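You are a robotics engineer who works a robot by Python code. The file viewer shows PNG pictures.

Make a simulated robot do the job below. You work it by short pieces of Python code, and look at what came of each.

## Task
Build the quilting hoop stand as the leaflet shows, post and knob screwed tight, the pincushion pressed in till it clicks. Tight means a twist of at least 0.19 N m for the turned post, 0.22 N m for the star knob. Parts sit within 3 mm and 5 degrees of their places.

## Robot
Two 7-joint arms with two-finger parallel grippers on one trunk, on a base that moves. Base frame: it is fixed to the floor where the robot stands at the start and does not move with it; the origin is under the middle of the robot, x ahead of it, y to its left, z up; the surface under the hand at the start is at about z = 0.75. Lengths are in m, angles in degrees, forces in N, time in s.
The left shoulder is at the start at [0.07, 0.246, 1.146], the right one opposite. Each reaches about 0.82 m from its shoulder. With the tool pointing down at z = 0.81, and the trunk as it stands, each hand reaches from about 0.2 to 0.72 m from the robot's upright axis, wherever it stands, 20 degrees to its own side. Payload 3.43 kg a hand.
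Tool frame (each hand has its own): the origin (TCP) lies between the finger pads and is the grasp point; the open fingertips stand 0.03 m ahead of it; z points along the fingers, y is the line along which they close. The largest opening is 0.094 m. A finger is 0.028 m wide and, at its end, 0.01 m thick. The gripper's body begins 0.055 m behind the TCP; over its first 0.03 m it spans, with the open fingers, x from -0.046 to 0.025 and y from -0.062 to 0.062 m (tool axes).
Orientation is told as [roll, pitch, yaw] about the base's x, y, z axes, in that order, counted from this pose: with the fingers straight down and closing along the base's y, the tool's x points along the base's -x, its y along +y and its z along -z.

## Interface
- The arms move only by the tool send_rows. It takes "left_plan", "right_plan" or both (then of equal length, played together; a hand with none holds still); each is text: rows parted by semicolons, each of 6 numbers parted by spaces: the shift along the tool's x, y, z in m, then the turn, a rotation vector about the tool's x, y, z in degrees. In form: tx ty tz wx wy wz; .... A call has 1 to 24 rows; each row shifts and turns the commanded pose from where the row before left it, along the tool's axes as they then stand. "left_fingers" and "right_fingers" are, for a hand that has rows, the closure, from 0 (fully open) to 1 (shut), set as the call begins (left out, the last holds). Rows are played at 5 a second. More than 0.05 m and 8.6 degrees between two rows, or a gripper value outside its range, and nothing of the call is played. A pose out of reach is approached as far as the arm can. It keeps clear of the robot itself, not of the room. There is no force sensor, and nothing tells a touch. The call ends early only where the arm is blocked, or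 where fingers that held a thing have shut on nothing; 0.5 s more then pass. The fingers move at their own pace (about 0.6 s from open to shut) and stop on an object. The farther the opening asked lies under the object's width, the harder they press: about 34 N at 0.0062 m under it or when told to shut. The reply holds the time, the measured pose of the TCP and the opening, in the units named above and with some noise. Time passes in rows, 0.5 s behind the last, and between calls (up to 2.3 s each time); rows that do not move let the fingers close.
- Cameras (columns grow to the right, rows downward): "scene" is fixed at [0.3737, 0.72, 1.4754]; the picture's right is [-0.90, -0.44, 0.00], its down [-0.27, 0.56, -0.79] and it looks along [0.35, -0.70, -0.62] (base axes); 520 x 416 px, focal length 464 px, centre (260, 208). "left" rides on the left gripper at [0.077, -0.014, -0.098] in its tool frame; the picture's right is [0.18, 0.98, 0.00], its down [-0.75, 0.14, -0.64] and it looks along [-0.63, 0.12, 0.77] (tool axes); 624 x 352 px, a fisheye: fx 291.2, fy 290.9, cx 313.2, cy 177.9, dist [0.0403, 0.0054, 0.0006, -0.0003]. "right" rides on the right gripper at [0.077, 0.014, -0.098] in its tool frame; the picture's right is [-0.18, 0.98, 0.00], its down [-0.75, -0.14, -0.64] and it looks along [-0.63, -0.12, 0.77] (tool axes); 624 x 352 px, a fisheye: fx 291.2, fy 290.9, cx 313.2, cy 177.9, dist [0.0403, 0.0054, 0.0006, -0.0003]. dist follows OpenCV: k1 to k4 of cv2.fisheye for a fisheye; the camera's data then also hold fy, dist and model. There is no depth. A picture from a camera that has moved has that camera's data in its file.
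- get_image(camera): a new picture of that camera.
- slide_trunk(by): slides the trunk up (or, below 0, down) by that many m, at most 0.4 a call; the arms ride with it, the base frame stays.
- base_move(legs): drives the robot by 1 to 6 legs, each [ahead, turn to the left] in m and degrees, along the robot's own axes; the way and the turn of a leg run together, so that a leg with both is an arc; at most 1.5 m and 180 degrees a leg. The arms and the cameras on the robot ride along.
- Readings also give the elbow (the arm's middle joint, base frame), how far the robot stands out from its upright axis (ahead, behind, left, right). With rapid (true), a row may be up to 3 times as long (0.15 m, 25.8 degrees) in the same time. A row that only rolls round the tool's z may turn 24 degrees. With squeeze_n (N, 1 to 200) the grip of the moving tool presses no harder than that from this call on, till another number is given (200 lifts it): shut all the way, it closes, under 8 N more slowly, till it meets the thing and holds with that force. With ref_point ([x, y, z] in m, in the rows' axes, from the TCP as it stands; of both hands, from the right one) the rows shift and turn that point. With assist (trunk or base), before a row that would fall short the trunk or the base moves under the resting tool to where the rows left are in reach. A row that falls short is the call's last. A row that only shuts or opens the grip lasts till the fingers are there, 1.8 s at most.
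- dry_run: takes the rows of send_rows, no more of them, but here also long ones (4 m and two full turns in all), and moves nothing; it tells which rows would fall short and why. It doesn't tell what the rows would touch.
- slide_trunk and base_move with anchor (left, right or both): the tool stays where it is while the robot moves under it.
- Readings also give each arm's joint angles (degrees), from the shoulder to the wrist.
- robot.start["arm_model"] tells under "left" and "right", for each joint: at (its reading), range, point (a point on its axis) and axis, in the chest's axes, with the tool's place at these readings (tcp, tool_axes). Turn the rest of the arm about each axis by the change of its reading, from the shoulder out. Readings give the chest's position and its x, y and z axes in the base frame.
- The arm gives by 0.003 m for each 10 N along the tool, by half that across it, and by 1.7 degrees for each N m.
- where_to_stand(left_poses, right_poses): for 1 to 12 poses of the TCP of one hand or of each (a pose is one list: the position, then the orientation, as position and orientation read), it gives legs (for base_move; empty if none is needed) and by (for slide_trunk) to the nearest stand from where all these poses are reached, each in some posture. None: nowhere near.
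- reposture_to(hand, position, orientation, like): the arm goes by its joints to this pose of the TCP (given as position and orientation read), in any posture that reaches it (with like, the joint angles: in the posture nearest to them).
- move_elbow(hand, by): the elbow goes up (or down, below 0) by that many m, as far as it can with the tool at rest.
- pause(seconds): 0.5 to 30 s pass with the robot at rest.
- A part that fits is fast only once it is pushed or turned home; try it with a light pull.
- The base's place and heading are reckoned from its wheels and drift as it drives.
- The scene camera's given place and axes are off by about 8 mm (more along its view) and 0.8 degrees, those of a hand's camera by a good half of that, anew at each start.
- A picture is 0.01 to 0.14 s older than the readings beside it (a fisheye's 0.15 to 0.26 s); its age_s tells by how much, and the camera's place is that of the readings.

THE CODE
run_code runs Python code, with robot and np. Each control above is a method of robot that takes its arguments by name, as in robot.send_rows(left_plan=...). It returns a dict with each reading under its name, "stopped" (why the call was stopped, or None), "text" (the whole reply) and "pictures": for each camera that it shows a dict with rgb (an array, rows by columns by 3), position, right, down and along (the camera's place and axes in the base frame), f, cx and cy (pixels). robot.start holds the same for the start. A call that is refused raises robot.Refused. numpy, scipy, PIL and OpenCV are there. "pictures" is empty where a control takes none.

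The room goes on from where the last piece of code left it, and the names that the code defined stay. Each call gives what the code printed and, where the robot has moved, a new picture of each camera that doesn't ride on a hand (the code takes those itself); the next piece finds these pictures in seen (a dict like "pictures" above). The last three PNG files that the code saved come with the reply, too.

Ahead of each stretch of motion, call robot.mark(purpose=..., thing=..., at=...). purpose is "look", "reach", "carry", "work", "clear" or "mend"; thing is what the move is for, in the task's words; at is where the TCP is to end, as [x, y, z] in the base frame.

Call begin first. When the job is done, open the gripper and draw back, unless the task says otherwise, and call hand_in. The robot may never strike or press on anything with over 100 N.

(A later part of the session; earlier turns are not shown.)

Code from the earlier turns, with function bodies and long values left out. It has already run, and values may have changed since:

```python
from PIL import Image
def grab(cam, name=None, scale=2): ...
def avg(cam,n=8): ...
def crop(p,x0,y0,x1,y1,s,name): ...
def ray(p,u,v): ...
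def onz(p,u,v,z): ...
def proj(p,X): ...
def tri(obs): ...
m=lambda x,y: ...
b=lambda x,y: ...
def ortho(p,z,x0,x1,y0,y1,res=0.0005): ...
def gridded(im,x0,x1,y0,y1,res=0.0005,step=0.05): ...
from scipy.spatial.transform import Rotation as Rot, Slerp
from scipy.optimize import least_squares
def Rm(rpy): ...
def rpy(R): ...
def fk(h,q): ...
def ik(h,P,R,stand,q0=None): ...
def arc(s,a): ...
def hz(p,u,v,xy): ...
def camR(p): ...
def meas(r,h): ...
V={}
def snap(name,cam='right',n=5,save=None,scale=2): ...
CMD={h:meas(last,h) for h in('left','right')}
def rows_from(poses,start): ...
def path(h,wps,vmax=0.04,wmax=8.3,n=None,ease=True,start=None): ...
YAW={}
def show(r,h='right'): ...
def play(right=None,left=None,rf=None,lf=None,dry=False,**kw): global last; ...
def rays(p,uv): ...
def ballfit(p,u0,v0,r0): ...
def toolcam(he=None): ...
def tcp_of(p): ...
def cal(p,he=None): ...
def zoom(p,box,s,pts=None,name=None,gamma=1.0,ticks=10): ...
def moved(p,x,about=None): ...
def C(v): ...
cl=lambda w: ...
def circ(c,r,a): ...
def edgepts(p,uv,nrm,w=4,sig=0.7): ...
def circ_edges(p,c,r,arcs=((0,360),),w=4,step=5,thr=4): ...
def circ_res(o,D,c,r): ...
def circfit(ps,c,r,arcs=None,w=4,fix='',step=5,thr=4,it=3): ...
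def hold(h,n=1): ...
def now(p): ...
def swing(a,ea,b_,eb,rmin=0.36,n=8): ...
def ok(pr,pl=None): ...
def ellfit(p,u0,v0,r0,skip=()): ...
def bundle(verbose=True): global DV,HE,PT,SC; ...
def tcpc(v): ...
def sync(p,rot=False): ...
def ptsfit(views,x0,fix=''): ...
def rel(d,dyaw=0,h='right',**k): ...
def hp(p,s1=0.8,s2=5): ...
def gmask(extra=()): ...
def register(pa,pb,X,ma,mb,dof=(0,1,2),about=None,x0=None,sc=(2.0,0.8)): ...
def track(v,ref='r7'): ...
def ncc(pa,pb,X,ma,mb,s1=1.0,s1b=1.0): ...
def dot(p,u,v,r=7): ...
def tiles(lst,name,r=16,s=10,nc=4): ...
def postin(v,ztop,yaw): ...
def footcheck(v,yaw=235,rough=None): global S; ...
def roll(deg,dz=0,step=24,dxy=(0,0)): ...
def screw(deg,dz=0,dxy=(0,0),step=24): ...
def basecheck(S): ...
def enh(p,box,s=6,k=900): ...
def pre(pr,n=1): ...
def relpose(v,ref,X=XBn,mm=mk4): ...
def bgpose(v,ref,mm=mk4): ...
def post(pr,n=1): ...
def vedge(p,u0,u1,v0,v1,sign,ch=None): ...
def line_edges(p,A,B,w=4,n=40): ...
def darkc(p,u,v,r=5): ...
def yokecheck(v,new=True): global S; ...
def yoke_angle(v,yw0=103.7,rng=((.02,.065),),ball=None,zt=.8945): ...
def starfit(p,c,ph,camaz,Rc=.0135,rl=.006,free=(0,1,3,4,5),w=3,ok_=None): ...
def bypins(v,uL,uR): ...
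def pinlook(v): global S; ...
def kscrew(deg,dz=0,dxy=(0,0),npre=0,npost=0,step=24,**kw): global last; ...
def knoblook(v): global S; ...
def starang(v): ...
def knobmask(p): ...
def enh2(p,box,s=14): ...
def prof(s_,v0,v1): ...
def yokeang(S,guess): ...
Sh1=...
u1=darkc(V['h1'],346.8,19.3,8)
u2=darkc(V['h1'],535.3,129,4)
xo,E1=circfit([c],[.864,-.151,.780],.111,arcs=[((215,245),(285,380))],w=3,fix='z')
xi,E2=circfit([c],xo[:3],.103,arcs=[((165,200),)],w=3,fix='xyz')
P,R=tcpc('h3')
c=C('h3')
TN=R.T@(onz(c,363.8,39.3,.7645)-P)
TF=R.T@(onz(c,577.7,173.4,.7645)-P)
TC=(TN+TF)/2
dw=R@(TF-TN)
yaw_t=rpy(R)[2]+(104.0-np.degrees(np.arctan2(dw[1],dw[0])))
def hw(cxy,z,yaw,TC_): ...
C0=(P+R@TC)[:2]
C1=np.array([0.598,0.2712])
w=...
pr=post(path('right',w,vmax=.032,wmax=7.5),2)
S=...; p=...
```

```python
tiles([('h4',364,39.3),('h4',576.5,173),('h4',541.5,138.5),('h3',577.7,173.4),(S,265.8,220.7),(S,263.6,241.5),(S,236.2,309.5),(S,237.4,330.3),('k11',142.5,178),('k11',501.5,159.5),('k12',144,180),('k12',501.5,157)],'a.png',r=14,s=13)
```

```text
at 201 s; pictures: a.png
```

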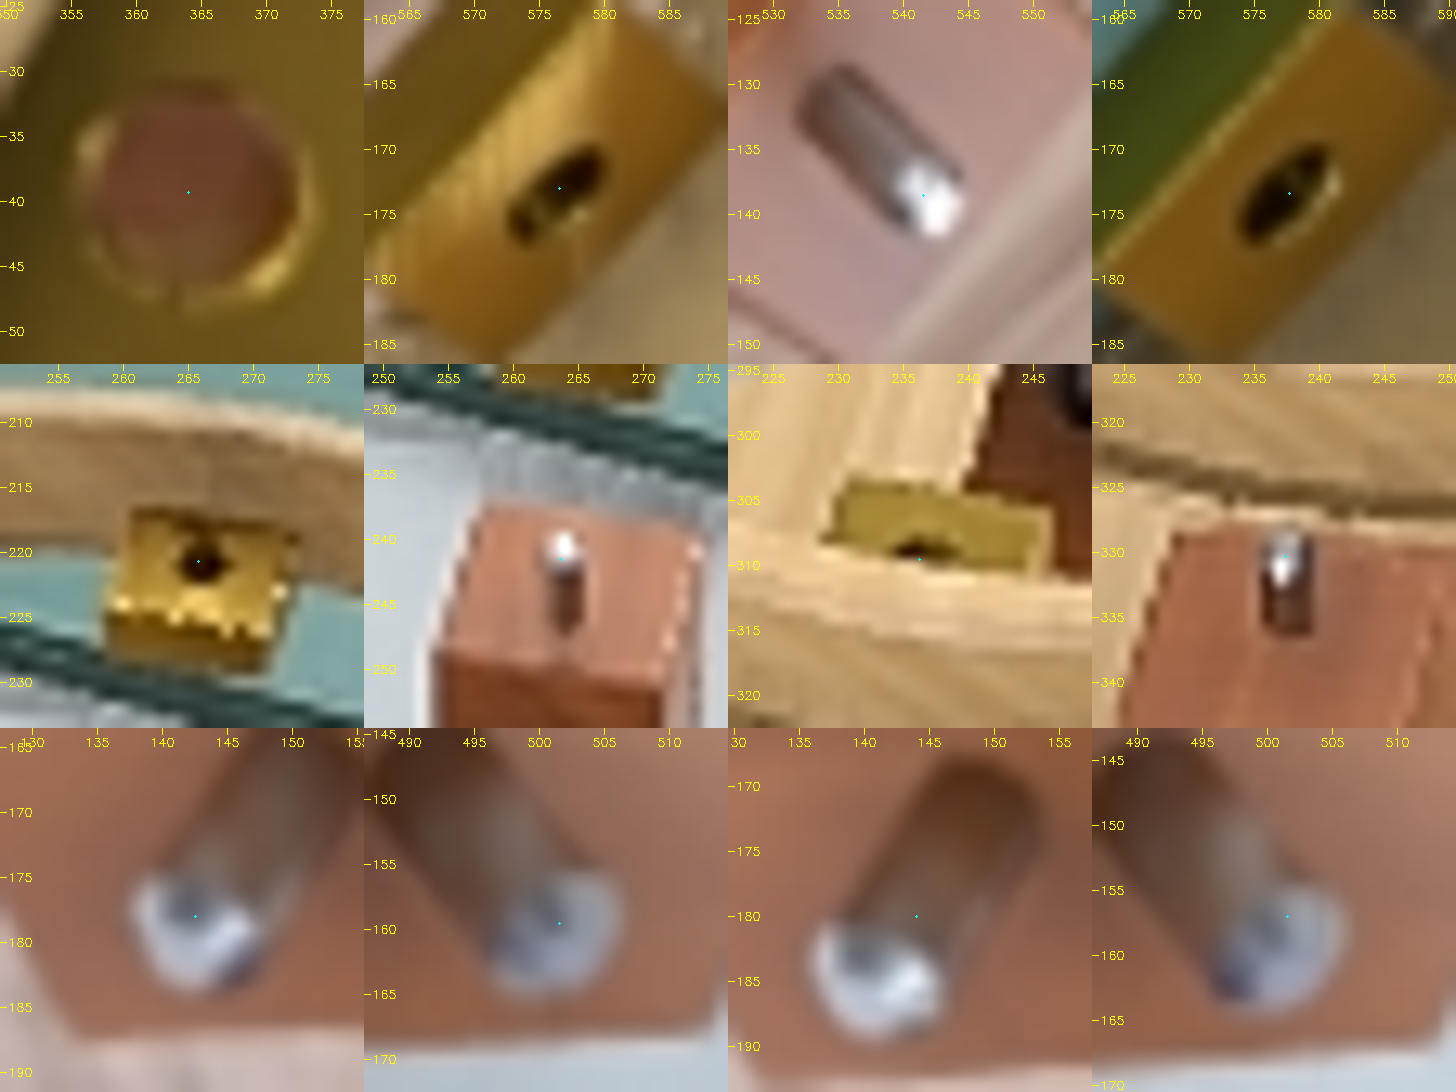

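```python
PLs=onz(SC,237.5,330.0,.929);PRs=onz(SC,263.9,241.8,.929);print(PLs,PRs,(PLs+PRs)/2,np.linalg.norm(PLs-PRs),np.degrees(np.arctan2(*(PLs-PRs)[1::-1])))
for v,uL,uR in(('k11',(142.8,178.6),(501,160)),('k12',(141,183.8),(500.7,159.2))):
    a1,a2=onz(C(v),*uL,.929),onz(C(v),*uR,.929);print(v,a1,a2,(a1+a2)/2,np.linalg.norm(a1-a2),np.degrees(np.arctan2(*(a1-a2)[1::-1])))
mid=(PLs+PRs)/2;dd=(PLs-PRs)/np.linalg.norm(PLs-PRs);PLs=mid+.0932*dd;PRs=mid-.0932*dd
def hoopsolve(v,upin,sn,sf,un=(364.2,39.2),uf=(576.5,173.8)):
    c=C(v);P,R=tcpc(v)
    xs,E=starfit(c,[*mid[:2],.9195],191.2,-95,.014,.0065,free=(0,1,3),w=4);uk=proj(c,xs[:3])
    def f(x):
        cc=moved(c,x[:6],P);Pn=P+x[:3];Hn=onz(cc,*un,Pn[2]-x[6]);Hf=onz(cc,*uf,Pn[2]-x[7])
        r=[x[:3]/.0015,x[3:6]/.002,[(x[6]-.0263)/.001,(x[7]-.0266)/.0015,(np.linalg.norm(Hn-Hf)-.1864)/.0004],(proj(cc,[*mid[:2],.9195])-uk)/.8,(proj(SC,Hn)-sn)/.3]
        if upin is not None:r.append((proj(cc,PLs)-upin)/.5)
        if sf is not None:r.append((proj(SC,Hf)-sf)/np.array([.3,.6]))
        f.H=(Hn,Hf);return np.concatenate(r)
    s=least_squares(f,np.r_[np.zeros(6),.0263,.0266],x_scale=.001);f(s.x);Hn,Hf=f.H
    print('x',s.x,'res',s.fun.round(1));print('near pin-hole',PRs-Hn,'far',PLs-Hf)
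    dy=np.degrees(np.arctan2(*(PLs-PRs)[1::-1])-np.arctan2(*(Hf-Hn)[1::-1]));Hc=(Hn+Hf)/2;Pn=P+s.x[:3]
    dP=mid+Rot.from_euler('z',dy,degrees=True).apply(Pn-Hc)-Pn;print('tcp shift',dP,'dyaw',dy);return dP,dy
dP,dy=hoopsolve('h4',(541.3,138.3),(266.0,220.8),(236.7,310.3))
```

```text
[0.5748 0.3631 0.929 ] [0.6216 0.182  0.929 ] [0.5982 0.2725 0.929 ] 0.18703623994487675 104.48977938459582
k11 [0.5757 0.3613 0.929 ] [0.6229 0.1792 0.929 ] [0.5993 0.2703 0.929 ] 0.18815622815801225 104.51550953181031
k12 [0.5729 0.3647 0.929 ] [0.6209 0.1818 0.929 ] [0.5969 0.2733 0.929 ] 0.1890706713894219 104.70892522038676
star [  0.598    0.2736   0.9195 191.0271   0.014    0.0065] 0.09 42
x [ 0.0002 -0.0002 -0.0007 -0.0009 -0.      0.0004  0.0254  0.0276] res [ 0.2 -0.1 -0.5 -0.4 -0.   0.2 -0.9  0.6  0.7 -0.1 -0.4  0.3  0.8  0.2 -0.5  0.5 -1.1]
near pin-hole [ 0.0041 -0.0011 -0.0495] far [ 0.0014 -0.002  -0.0473]
tcp shift [ 0.0039 -0.0003 -0.0484] dyaw 0.8700421365278898
at 201 s; pictures: none, as the robot has not moved
```

```python
sync(V['h4'])
play(post(rel([.0037,-.0003,-.033],.8,vmax=.014),2))
def hooplook(v):
    global S
    p=snap(v);now(p);S=avg('scene',10);P,R=tcpc(v)
    L=[(v,364.2,39.2),(v,576.5,173.8),(v,*proj(C(v),PLs)),(S,*proj(SC,P+R@TN)),(S,*proj(SC,P+R@TF))];print([np.round(l[1:],1) for l in L])
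    tiles(L,'a.png',r=16,s=13,nc=3);zoom(p,(290,0,624,260),4,name='b.png',ticks=20)
hooplook('h5')
```

```text
t 202.6 right pos [0.678  0.2012 0.9726] ori [-0.1, 0.0, 48.1] open 0.0084 q [148.4, 1.3, 8.4, 103.8, 6.1, -52.7, 15.5] | cmd [0.6771 0.2017 0.972 ] [ 0.  0. 48.] err mm [ 0.9 -0.5  0.6] stopped None
tcp by cam [0.6786 0.2    0.9715] [-0.21  0.09 48.1 ] dev mm [ 1.6 -1.7 -0.5] dev deg [-0.21 -0.1   0.11]
[array([364.2,  39.2]), array([576.5, 173.8]), array([567. , 161.1]), array([263.3, 234.2]), array([237.5, 321.6])]
at 203 s; pictures: scene, a.png, b.png
```

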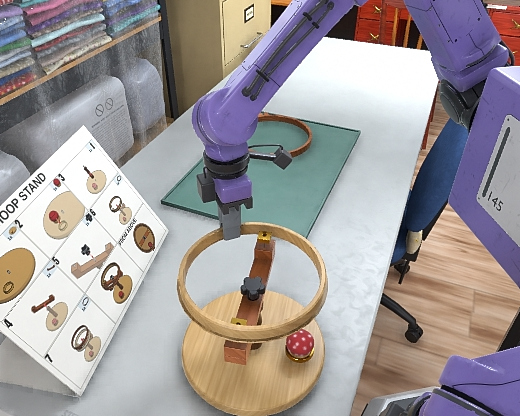

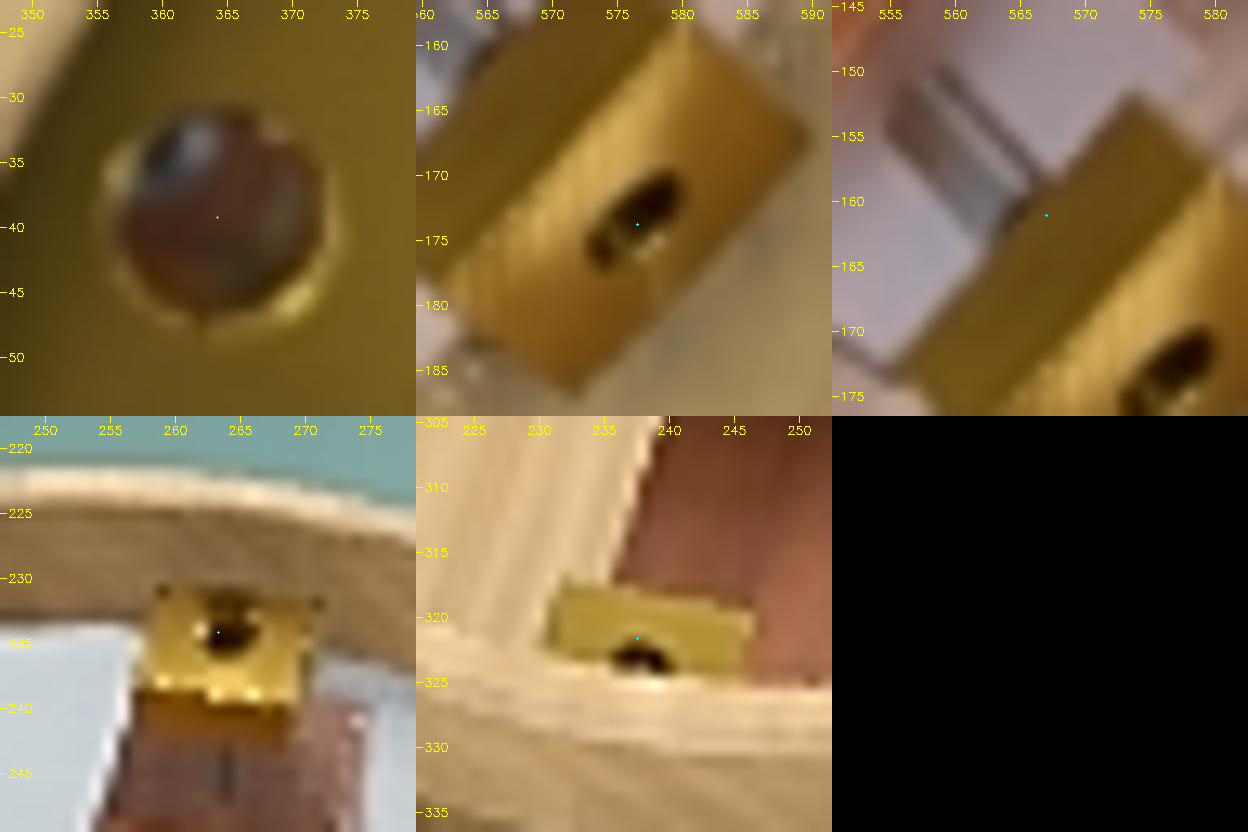

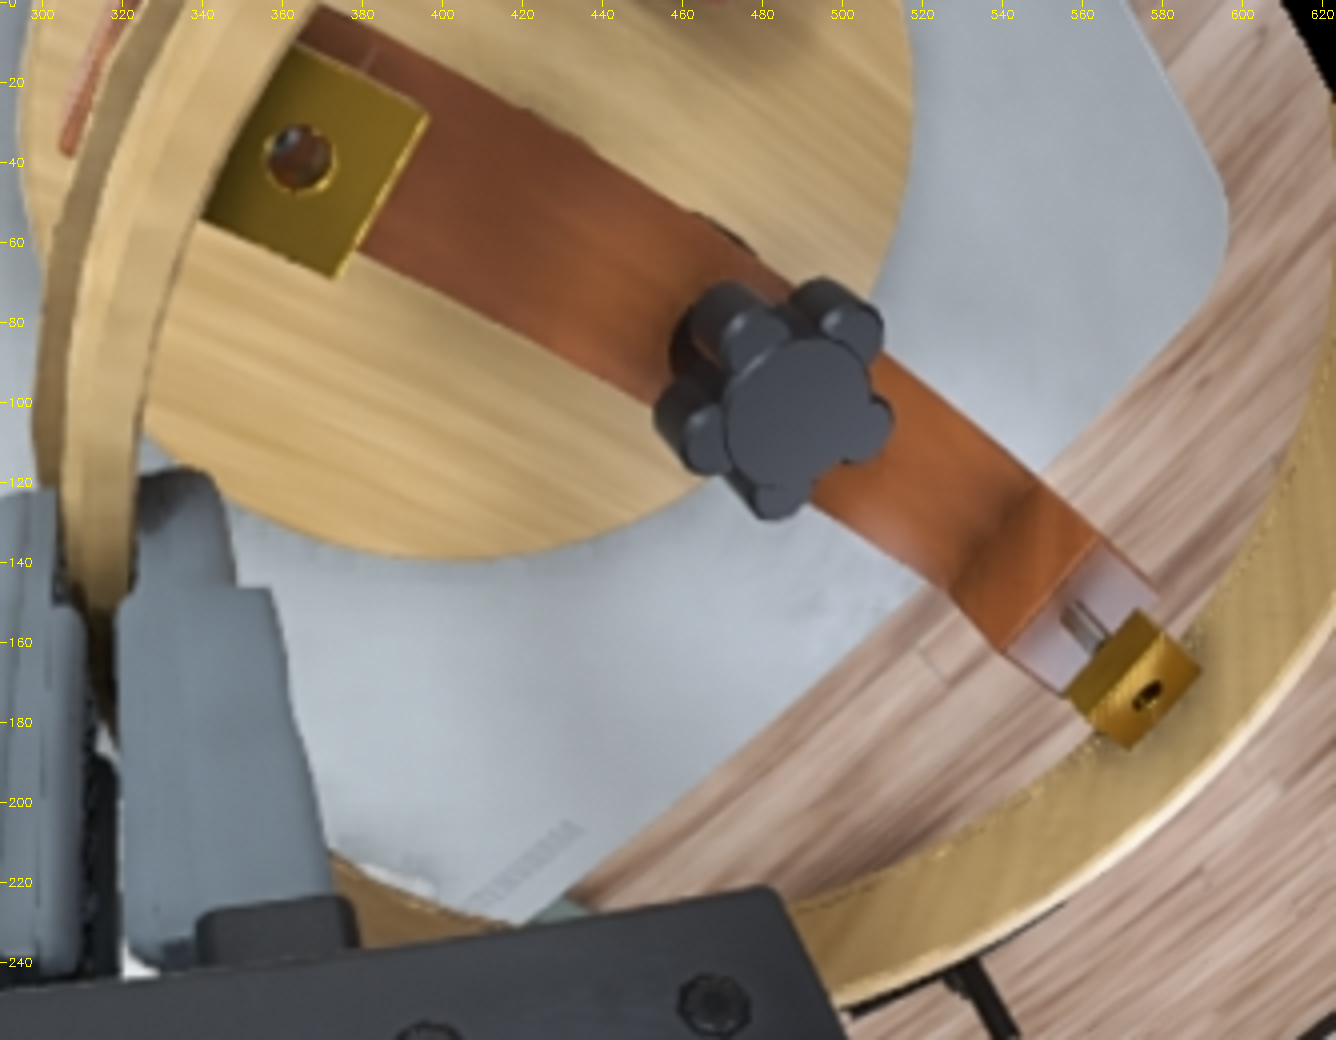

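```python
import inspect
print(CMD, YAW, PLs, PRs, mid)
print(hoopsolve('h5',(566.3,162.3),(264.2,234.3),(237.8,324.2)))
```

```text
{'left': (array([0.34, 0.45, 0.93]), array([[-0.9513,  0.1736,  0.2549],
       [ 0.1677,  0.9848, -0.0449],
       [-0.2588,  0.    , -0.9659]])), 'right': (array([0.6771, 0.2017, 0.972 ]), array([[-0.6693, -0.743 ,  0.    ],
       [-0.743 ,  0.6693,  0.    ],
       [ 0.    ,  0.    , -1.    ]]))} {'right': np.float64(47.98419757906119), 'left': np.float64(-10.0)} [0.5748 0.3628 0.929 ] [0.6215 0.1823 0.929 ] [0.5982 0.2725 0.929 ]
star [  0.5994   0.2718   0.9195 191.2853   0.014    0.0065] 0.09 42
x [-0.0015  0.0008 -0.0006 -0.0007 -0.0005  0.0001  0.0254  0.0275] res [-1.   0.6 -0.4 -0.3 -0.3  0.  -0.9  0.6  0.6  0.2  0.9 -0.5  0.6 -0.7  0.1 -0.9 -1.7]
near pin-hole [-0.0002  0.0007 -0.0165] far [ 0.0001  0.0006 -0.0144]
tcp shift [-0.0001  0.0005 -0.0155] dyaw -0.06844778584717594
(array([-0.0001,  0.0005, -0.0155]), np.float64(-0.06844778584717594))
at 203 s; pictures: none, as the robot has not moved
```

```python
robot.mark(purpose='carry',thing='inner hoop',at=[0.677,0.2022,0.953])
pr=path('right',[(CMD['right'][0]+[-0.0001,0.0005,-0.002],(0,0,YAW['right'])),(CMD['right'][0]+[-0.0001,0.0005,-0.011],(0,0,YAW['right']))],vmax=0.003)
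play(post(pr,1));hooplook('h6');basecheck(S)
```

```text
t 203.9 right pos [0.6793 0.2013 0.9609] ori [-0.2, 0.0, 48.1] open 0.0084 q [147.0, 1.1, 8.2, 103.7, 5.5, -51.1, 15.0] | cmd [0.677  0.2022 0.961 ] [ 0.  0. 48.] err mm [ 2.3 -0.9 -0.1] stopped None
tcp by cam [0.679  0.2011 0.9606] [-0.21  0.14 48.05] dev mm [ 2.  -1.1 -0.5] dev deg [-0.25 -0.06  0.07]
[array([364.2,  39.2]), array([576.5, 173.8]), array([575.3, 168.9]), array([262.8, 239.2]), array([237., 327.])]
cushion dots [302.89 338.51 296.64 343.72 294.76 335.79]
at 204 s; pictures: scene, a.png, b.png
```

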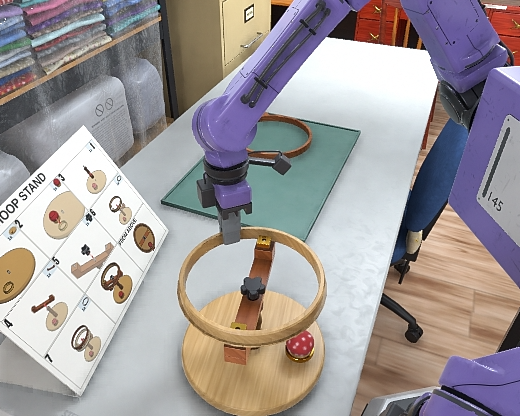

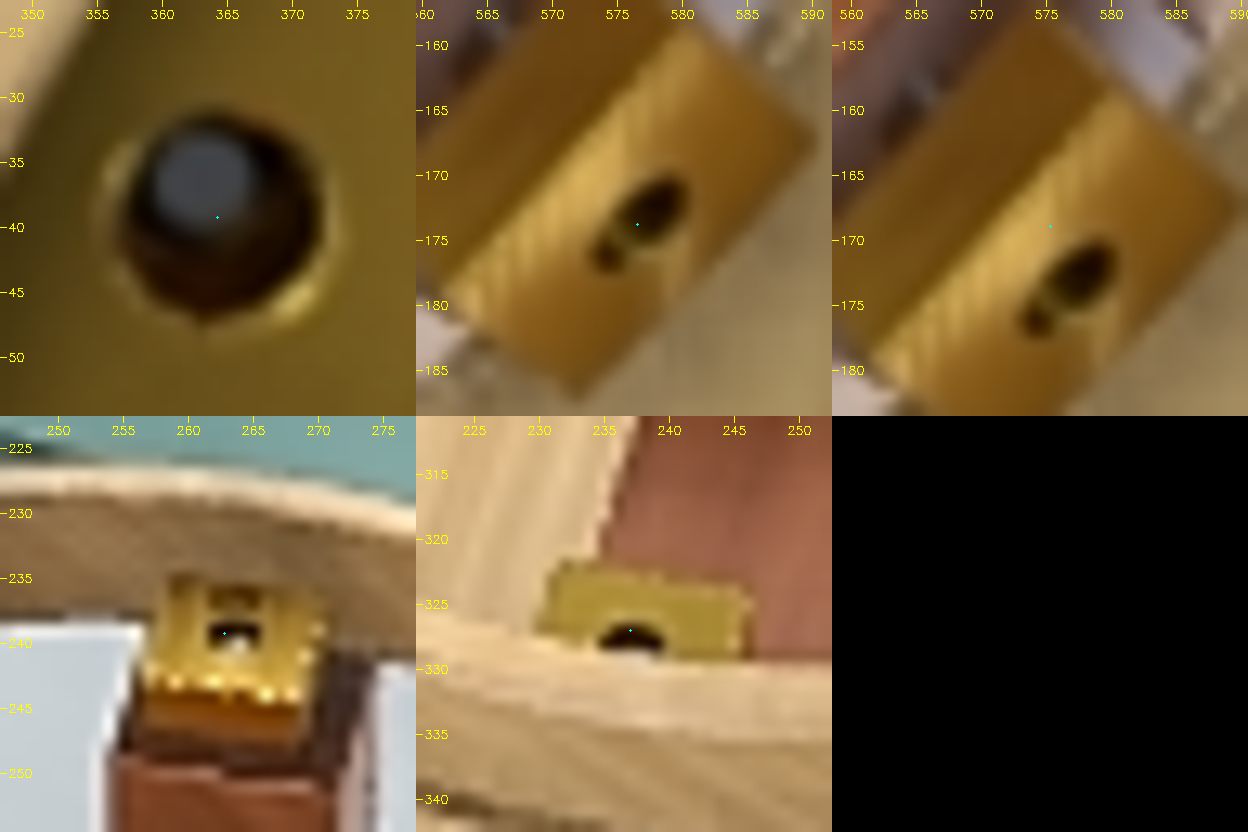

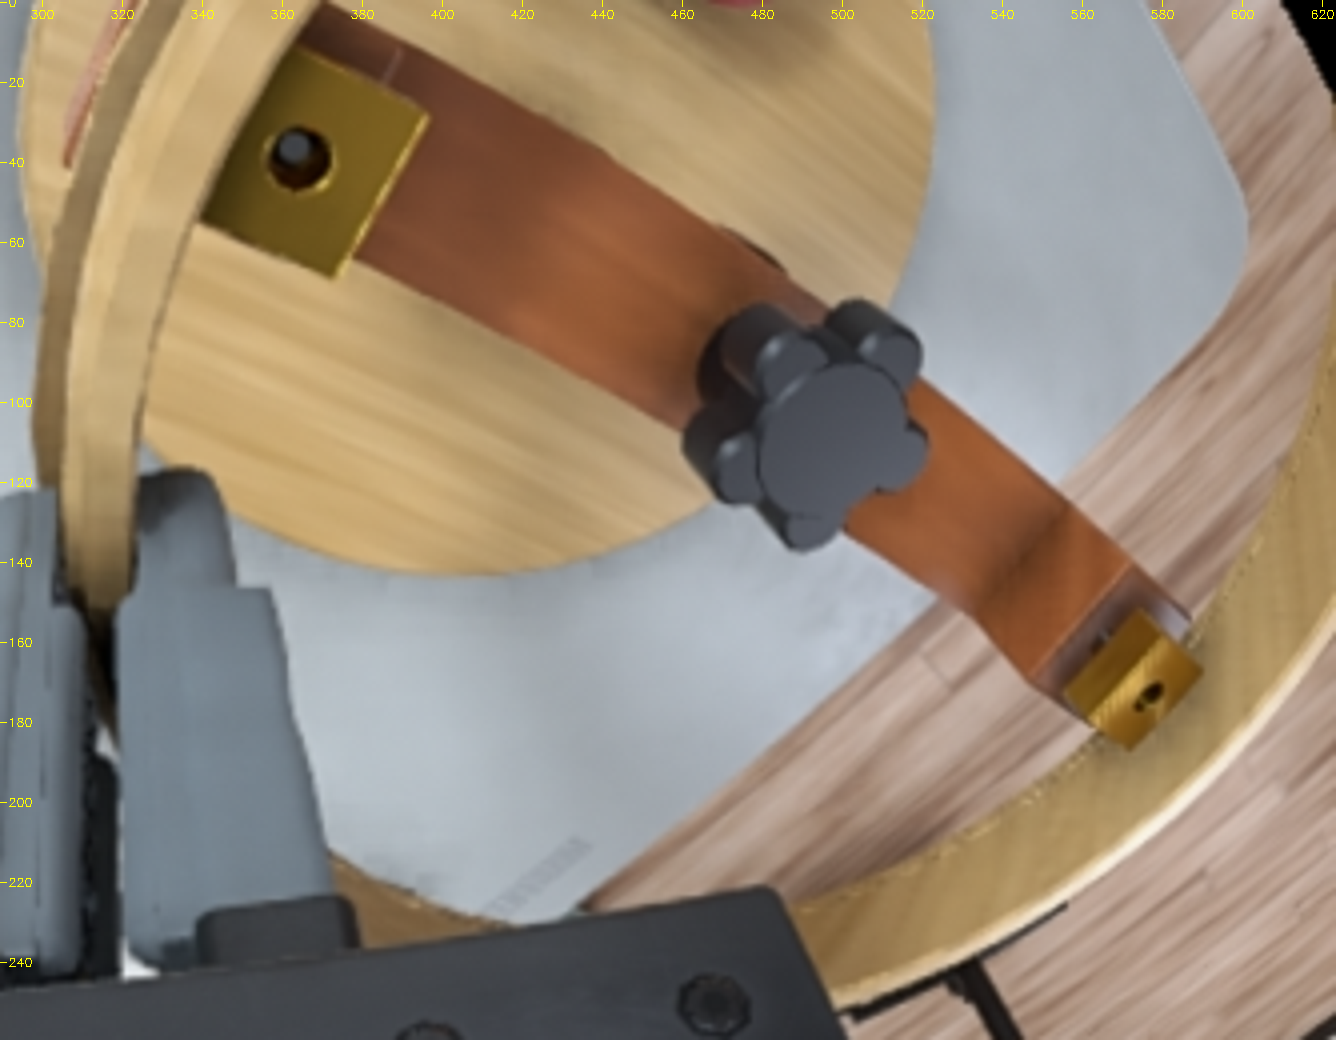

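```python
robot.mark(purpose='carry',thing='inner hoop',at=[0.677,0.2022,0.951])
pr=rel([0,0,-0.0105],vmax=0.003)
play(post(pr,1));hooplook('h7');basecheck(S)
zoom(S,(170,200,340,380),6,name='c.png')
```

```text
t 205.2 right pos [0.6803 0.201  0.9538] ori [0.2, 0.1, 48.2] open 0.0084 q [145.7, 1.3, 8.1, 103.4, 5.2, -50.2, 14.5] | cmd [0.677  0.2022 0.9505] [ 0.  0. 48.] err mm [ 3.3 -1.2  3.3] stopped None
tcp by cam [0.6784 0.2001 0.9535] [ 0.18  0.15 48.09] dev mm [ 1.5 -2.1  3. ] dev deg [0.01 0.24 0.1 ]
[array([364.2,  39.2]), array([576.5, 173.8]), array([579.2, 175.1]), array([263.3, 241.9]), array([237.9, 329.2])]
cushion dots [302.9  338.51 296.63 343.73 293.23 333.68]
at 205 s; pictures: scene, a.png, b.png, c.png
```

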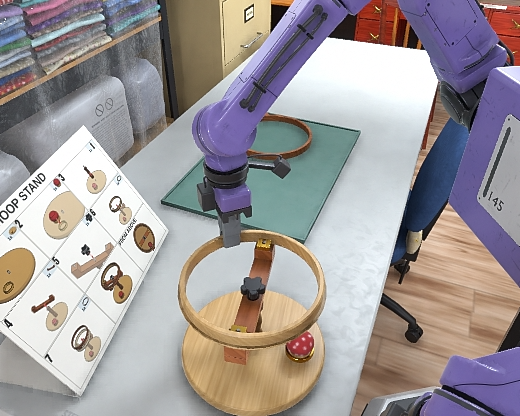

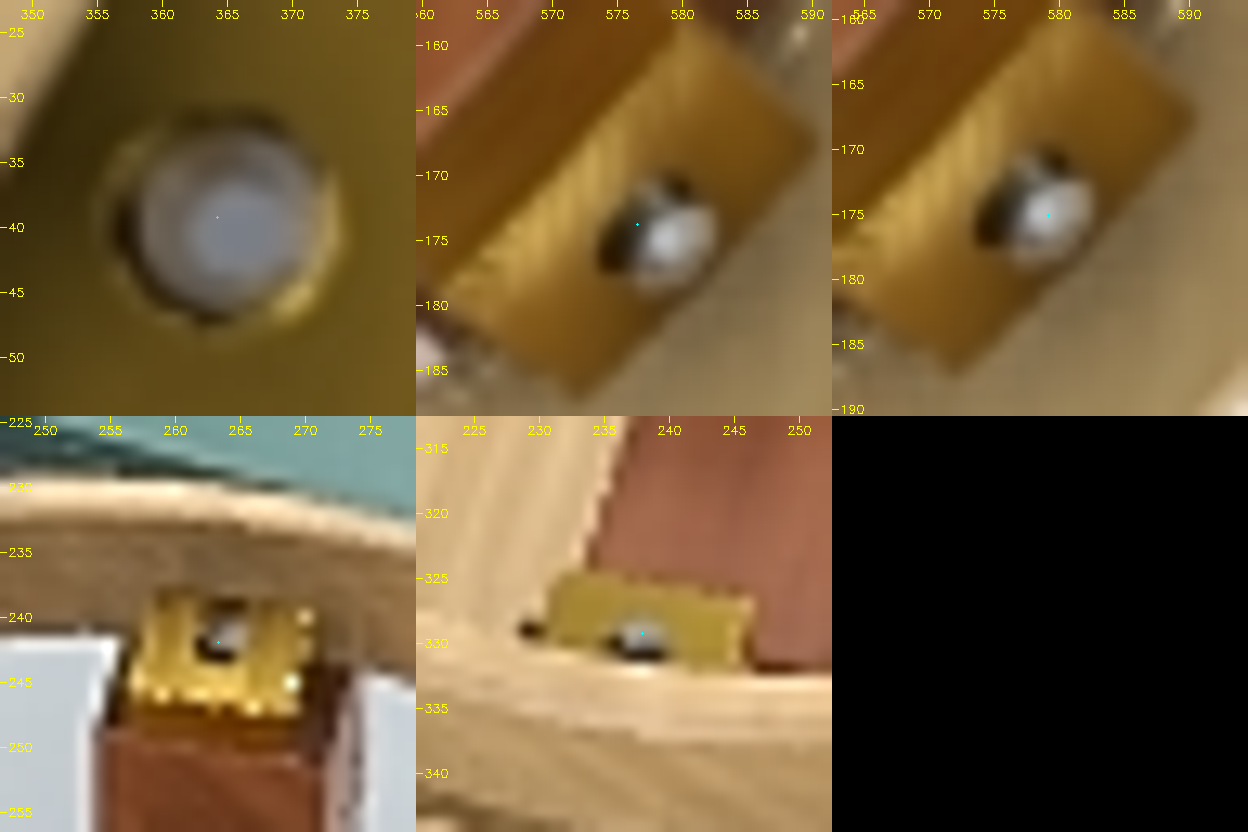

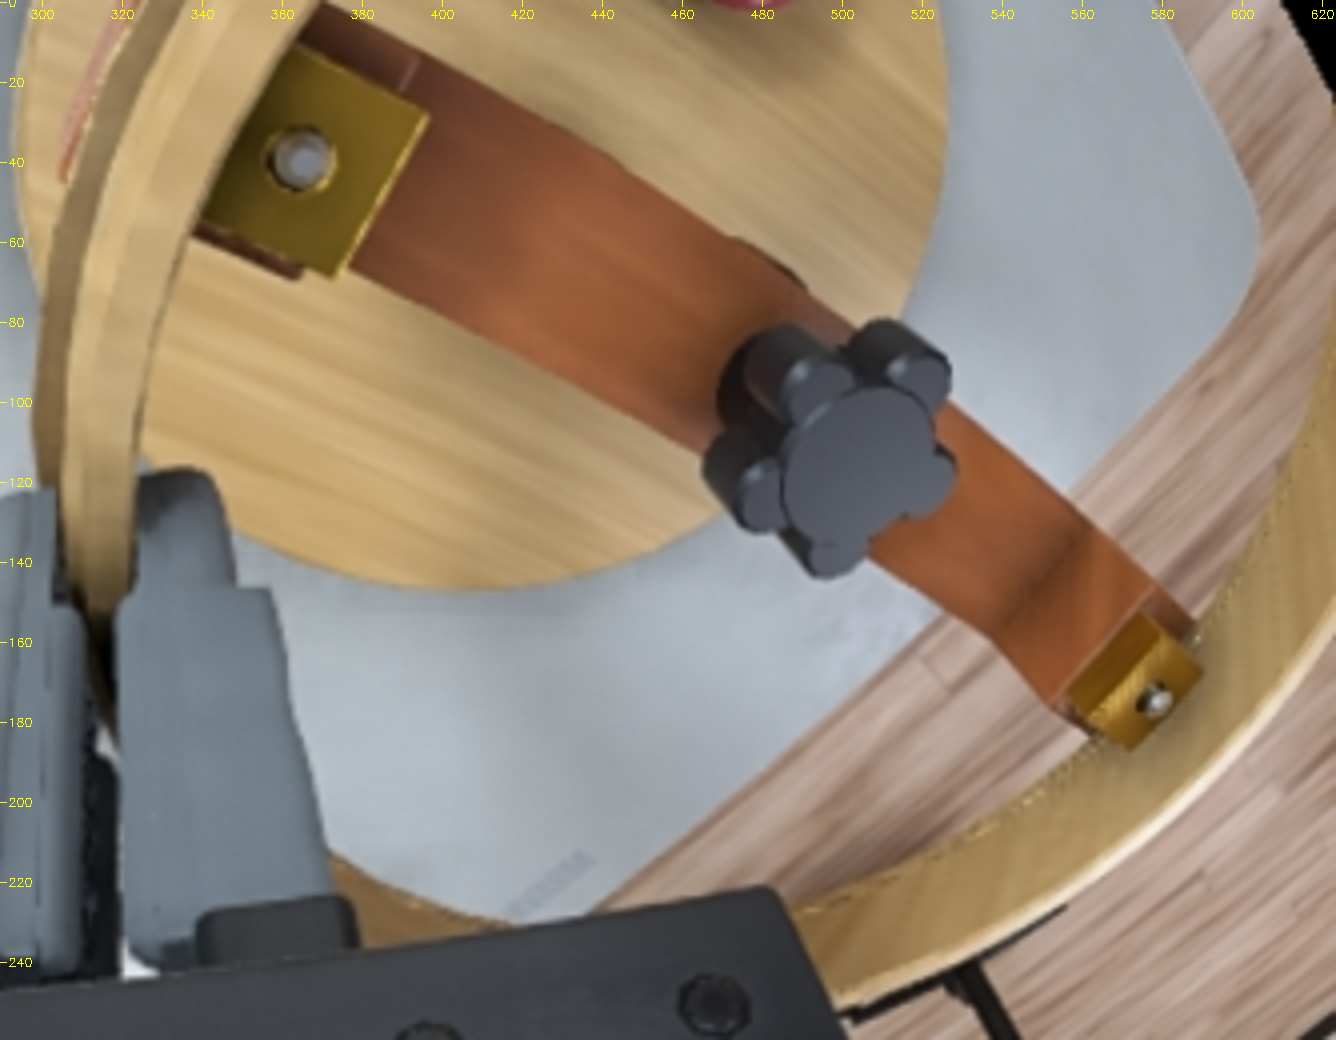

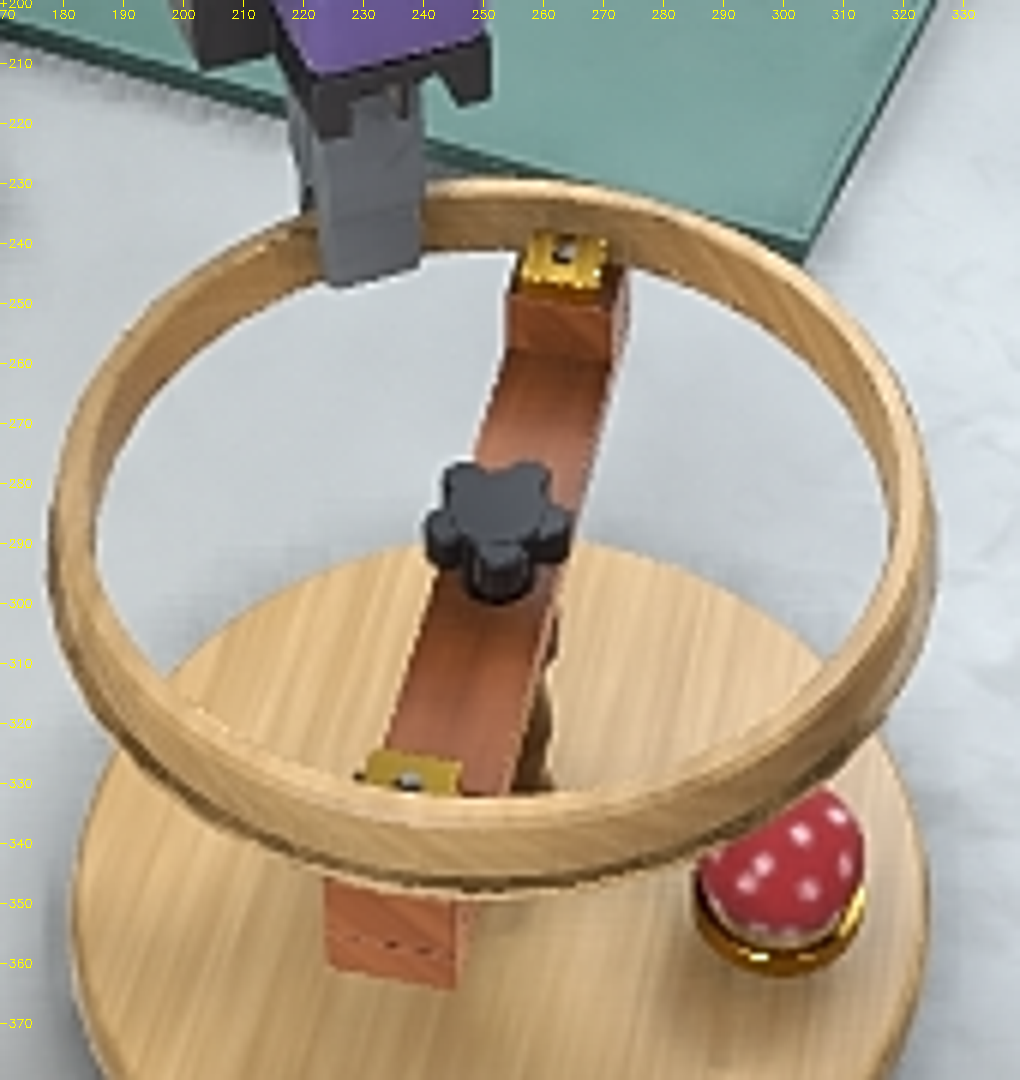

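```python
OC=np.array([0.885,-0.40,0.775])
for k,p in V.items():
    try:
        if p['rgb'].shape[1]==624:
            c=C(k);u=proj(c,OC);d=OC-np.array(c['position'])
            if 0<u[0]<624 and -40<u[1]<300 and d@np.array(c['along'])>0: print(k,u.round(0),np.linalg.norm(d).round(2))
        else: print('scene',k)
    except Exception as e: print(k,e)
S0=robot.start['pictures']['scene']
print(list(V.keys()))
a=zoom(S0,(205,95,335,175),9);b=zoom(S,(205,95,335,175),9)
Image.fromarray(np.vstack([a,b])).save('a.png')
```

```text
r1 [142.  12.] 0.43
l2 [ 47. 226.] 1.1
r0 [431. 252.] 0.7
scene s
r18 [159. 154.] 0.36
r19 [106. 172.] 0.31
r20 [101. 172.] 0.3
r21 [101. 173.] 0.3
r22 [618. 220.] 0.82
r28 [614. 265.] 0.8
r30 [614. 264.] 0.8
r41 [515. 238.] 0.36
r42 [536. 274.] 0.34
r43 [537. 277.] 0.34
r51 [602. 209.] 0.83
r52 [612. 222.] 0.82
r53 [615. 225.] 0.81
r54 [615. 225.] 0.81
h1 [413. 280.] 0.38
['r1', 'l1', 'r2', 'l2', 'r0', 's', 'r3', 'r4', 'r5', 'r6', 'r7', 'r8', 'r9', 'r10', 'r11', 'r12', 'r13', 'r14', 'r15', 'r16', 'r17', 'r18', 'r19', 'r20', 'r21', 'r22', 'r23', 'r24', 'r25', 'r26', 'r27', 'r28', 'r29', 'r30', 'r31', 'r32', 'r33', 'r34', 'r35', 'r36', 'r37', 'r38', 'r39', 'r40', 'r41', 'r42', 'r43', 'r44', 'r45', 'r46', 'r47', 'r48', 'r49', 'r50', 'r51', 'r52', 'r53', 'r54', 'r55', 'r56', 'r57', 'r58', 'r59', 'k0', 'k1', 'k2', 'k3', 'k4', 'k5', 'k6', 'k7', 'k8', 'k9', 'k10', 'k11', 'k12', 'h1', 'h2', 'h3', 'h4', 'h5', 'h6', 'h7']
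at 205 s; pictures: a.png
```

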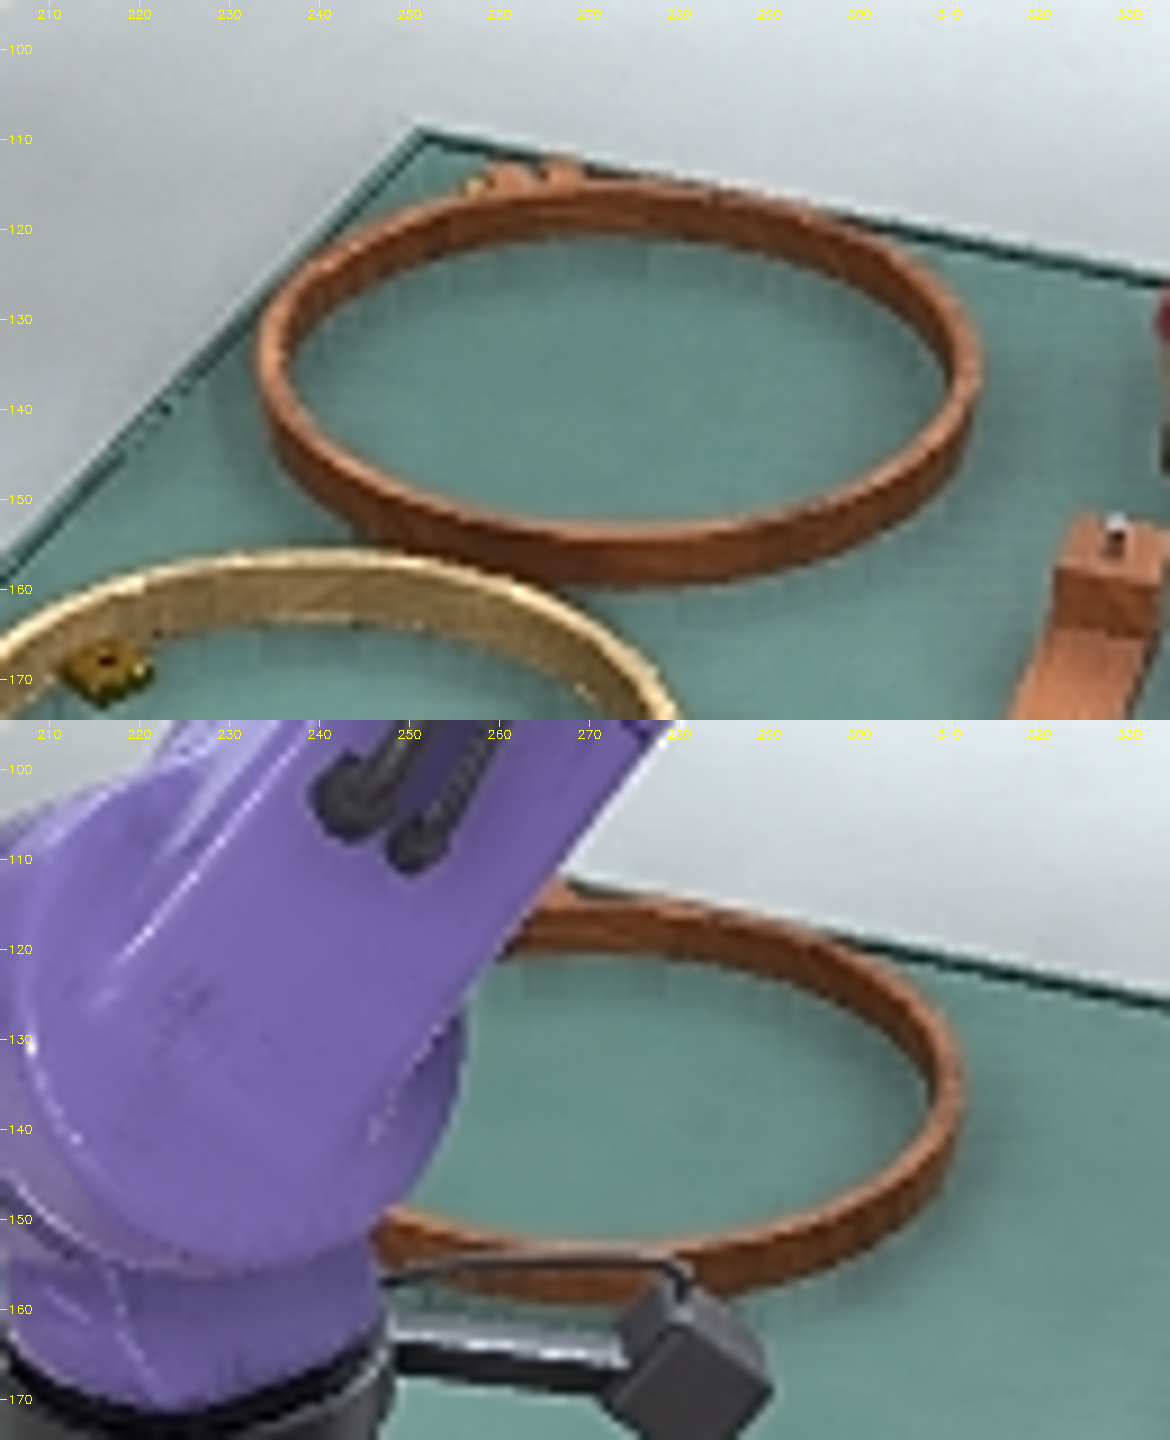

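```python
Image.fromarray(np.vstack([np.hstack([V['r18']['rgb'],V['r20']['rgb']]),np.hstack([V['r41']['rgb'],V['h1']['rgb']])])).save('a.png')
zoom(S,(60,190,170,380),7,name='b.png')
zoom(V['r18'],(0,0,330,300),4,name='c.png',ticks=20)
# which hand views show the leaflet
LP=onz(SC,115,275,0.85)
for k,p in V.items():
    if p['rgb'].shape[1]==624:
        c=C(k);u=proj(c,LP);d=LP-np.array(c['position'])
        if 0<u[0]<624 and 0<u[1]<300 and d@np.array(c['along'])>0: print(k,u.round(0),np.linalg.norm(d).round(2))
```

```text
r1 [541. 213.] 0.61
l1 [ 72. 200.] 0.52
l2 [249. 284.] 0.66
r35 [505. 292.] 0.35
r44 [576.  84.] 0.36
r45 [596.  99.] 0.34
r46 [604. 103.] 0.33
r47 [616. 112.] 0.32
r55 [606.  83.] 0.33
r56 [608.  84.] 0.33
r57 [609.  82.] 0.33
r58 [610.  85.] 0.33
r59 [611.  85.] 0.33
k4 [7. 6.] 0.31
k8 [602. 106.] 0.33
h4 [294. 227.] 0.39
h5 [293. 244.] 0.37
h6 [293. 251.] 0.36
h7 [292. 257.] 0.36
at 205 s; pictures: a.png, b.png, c.png
```

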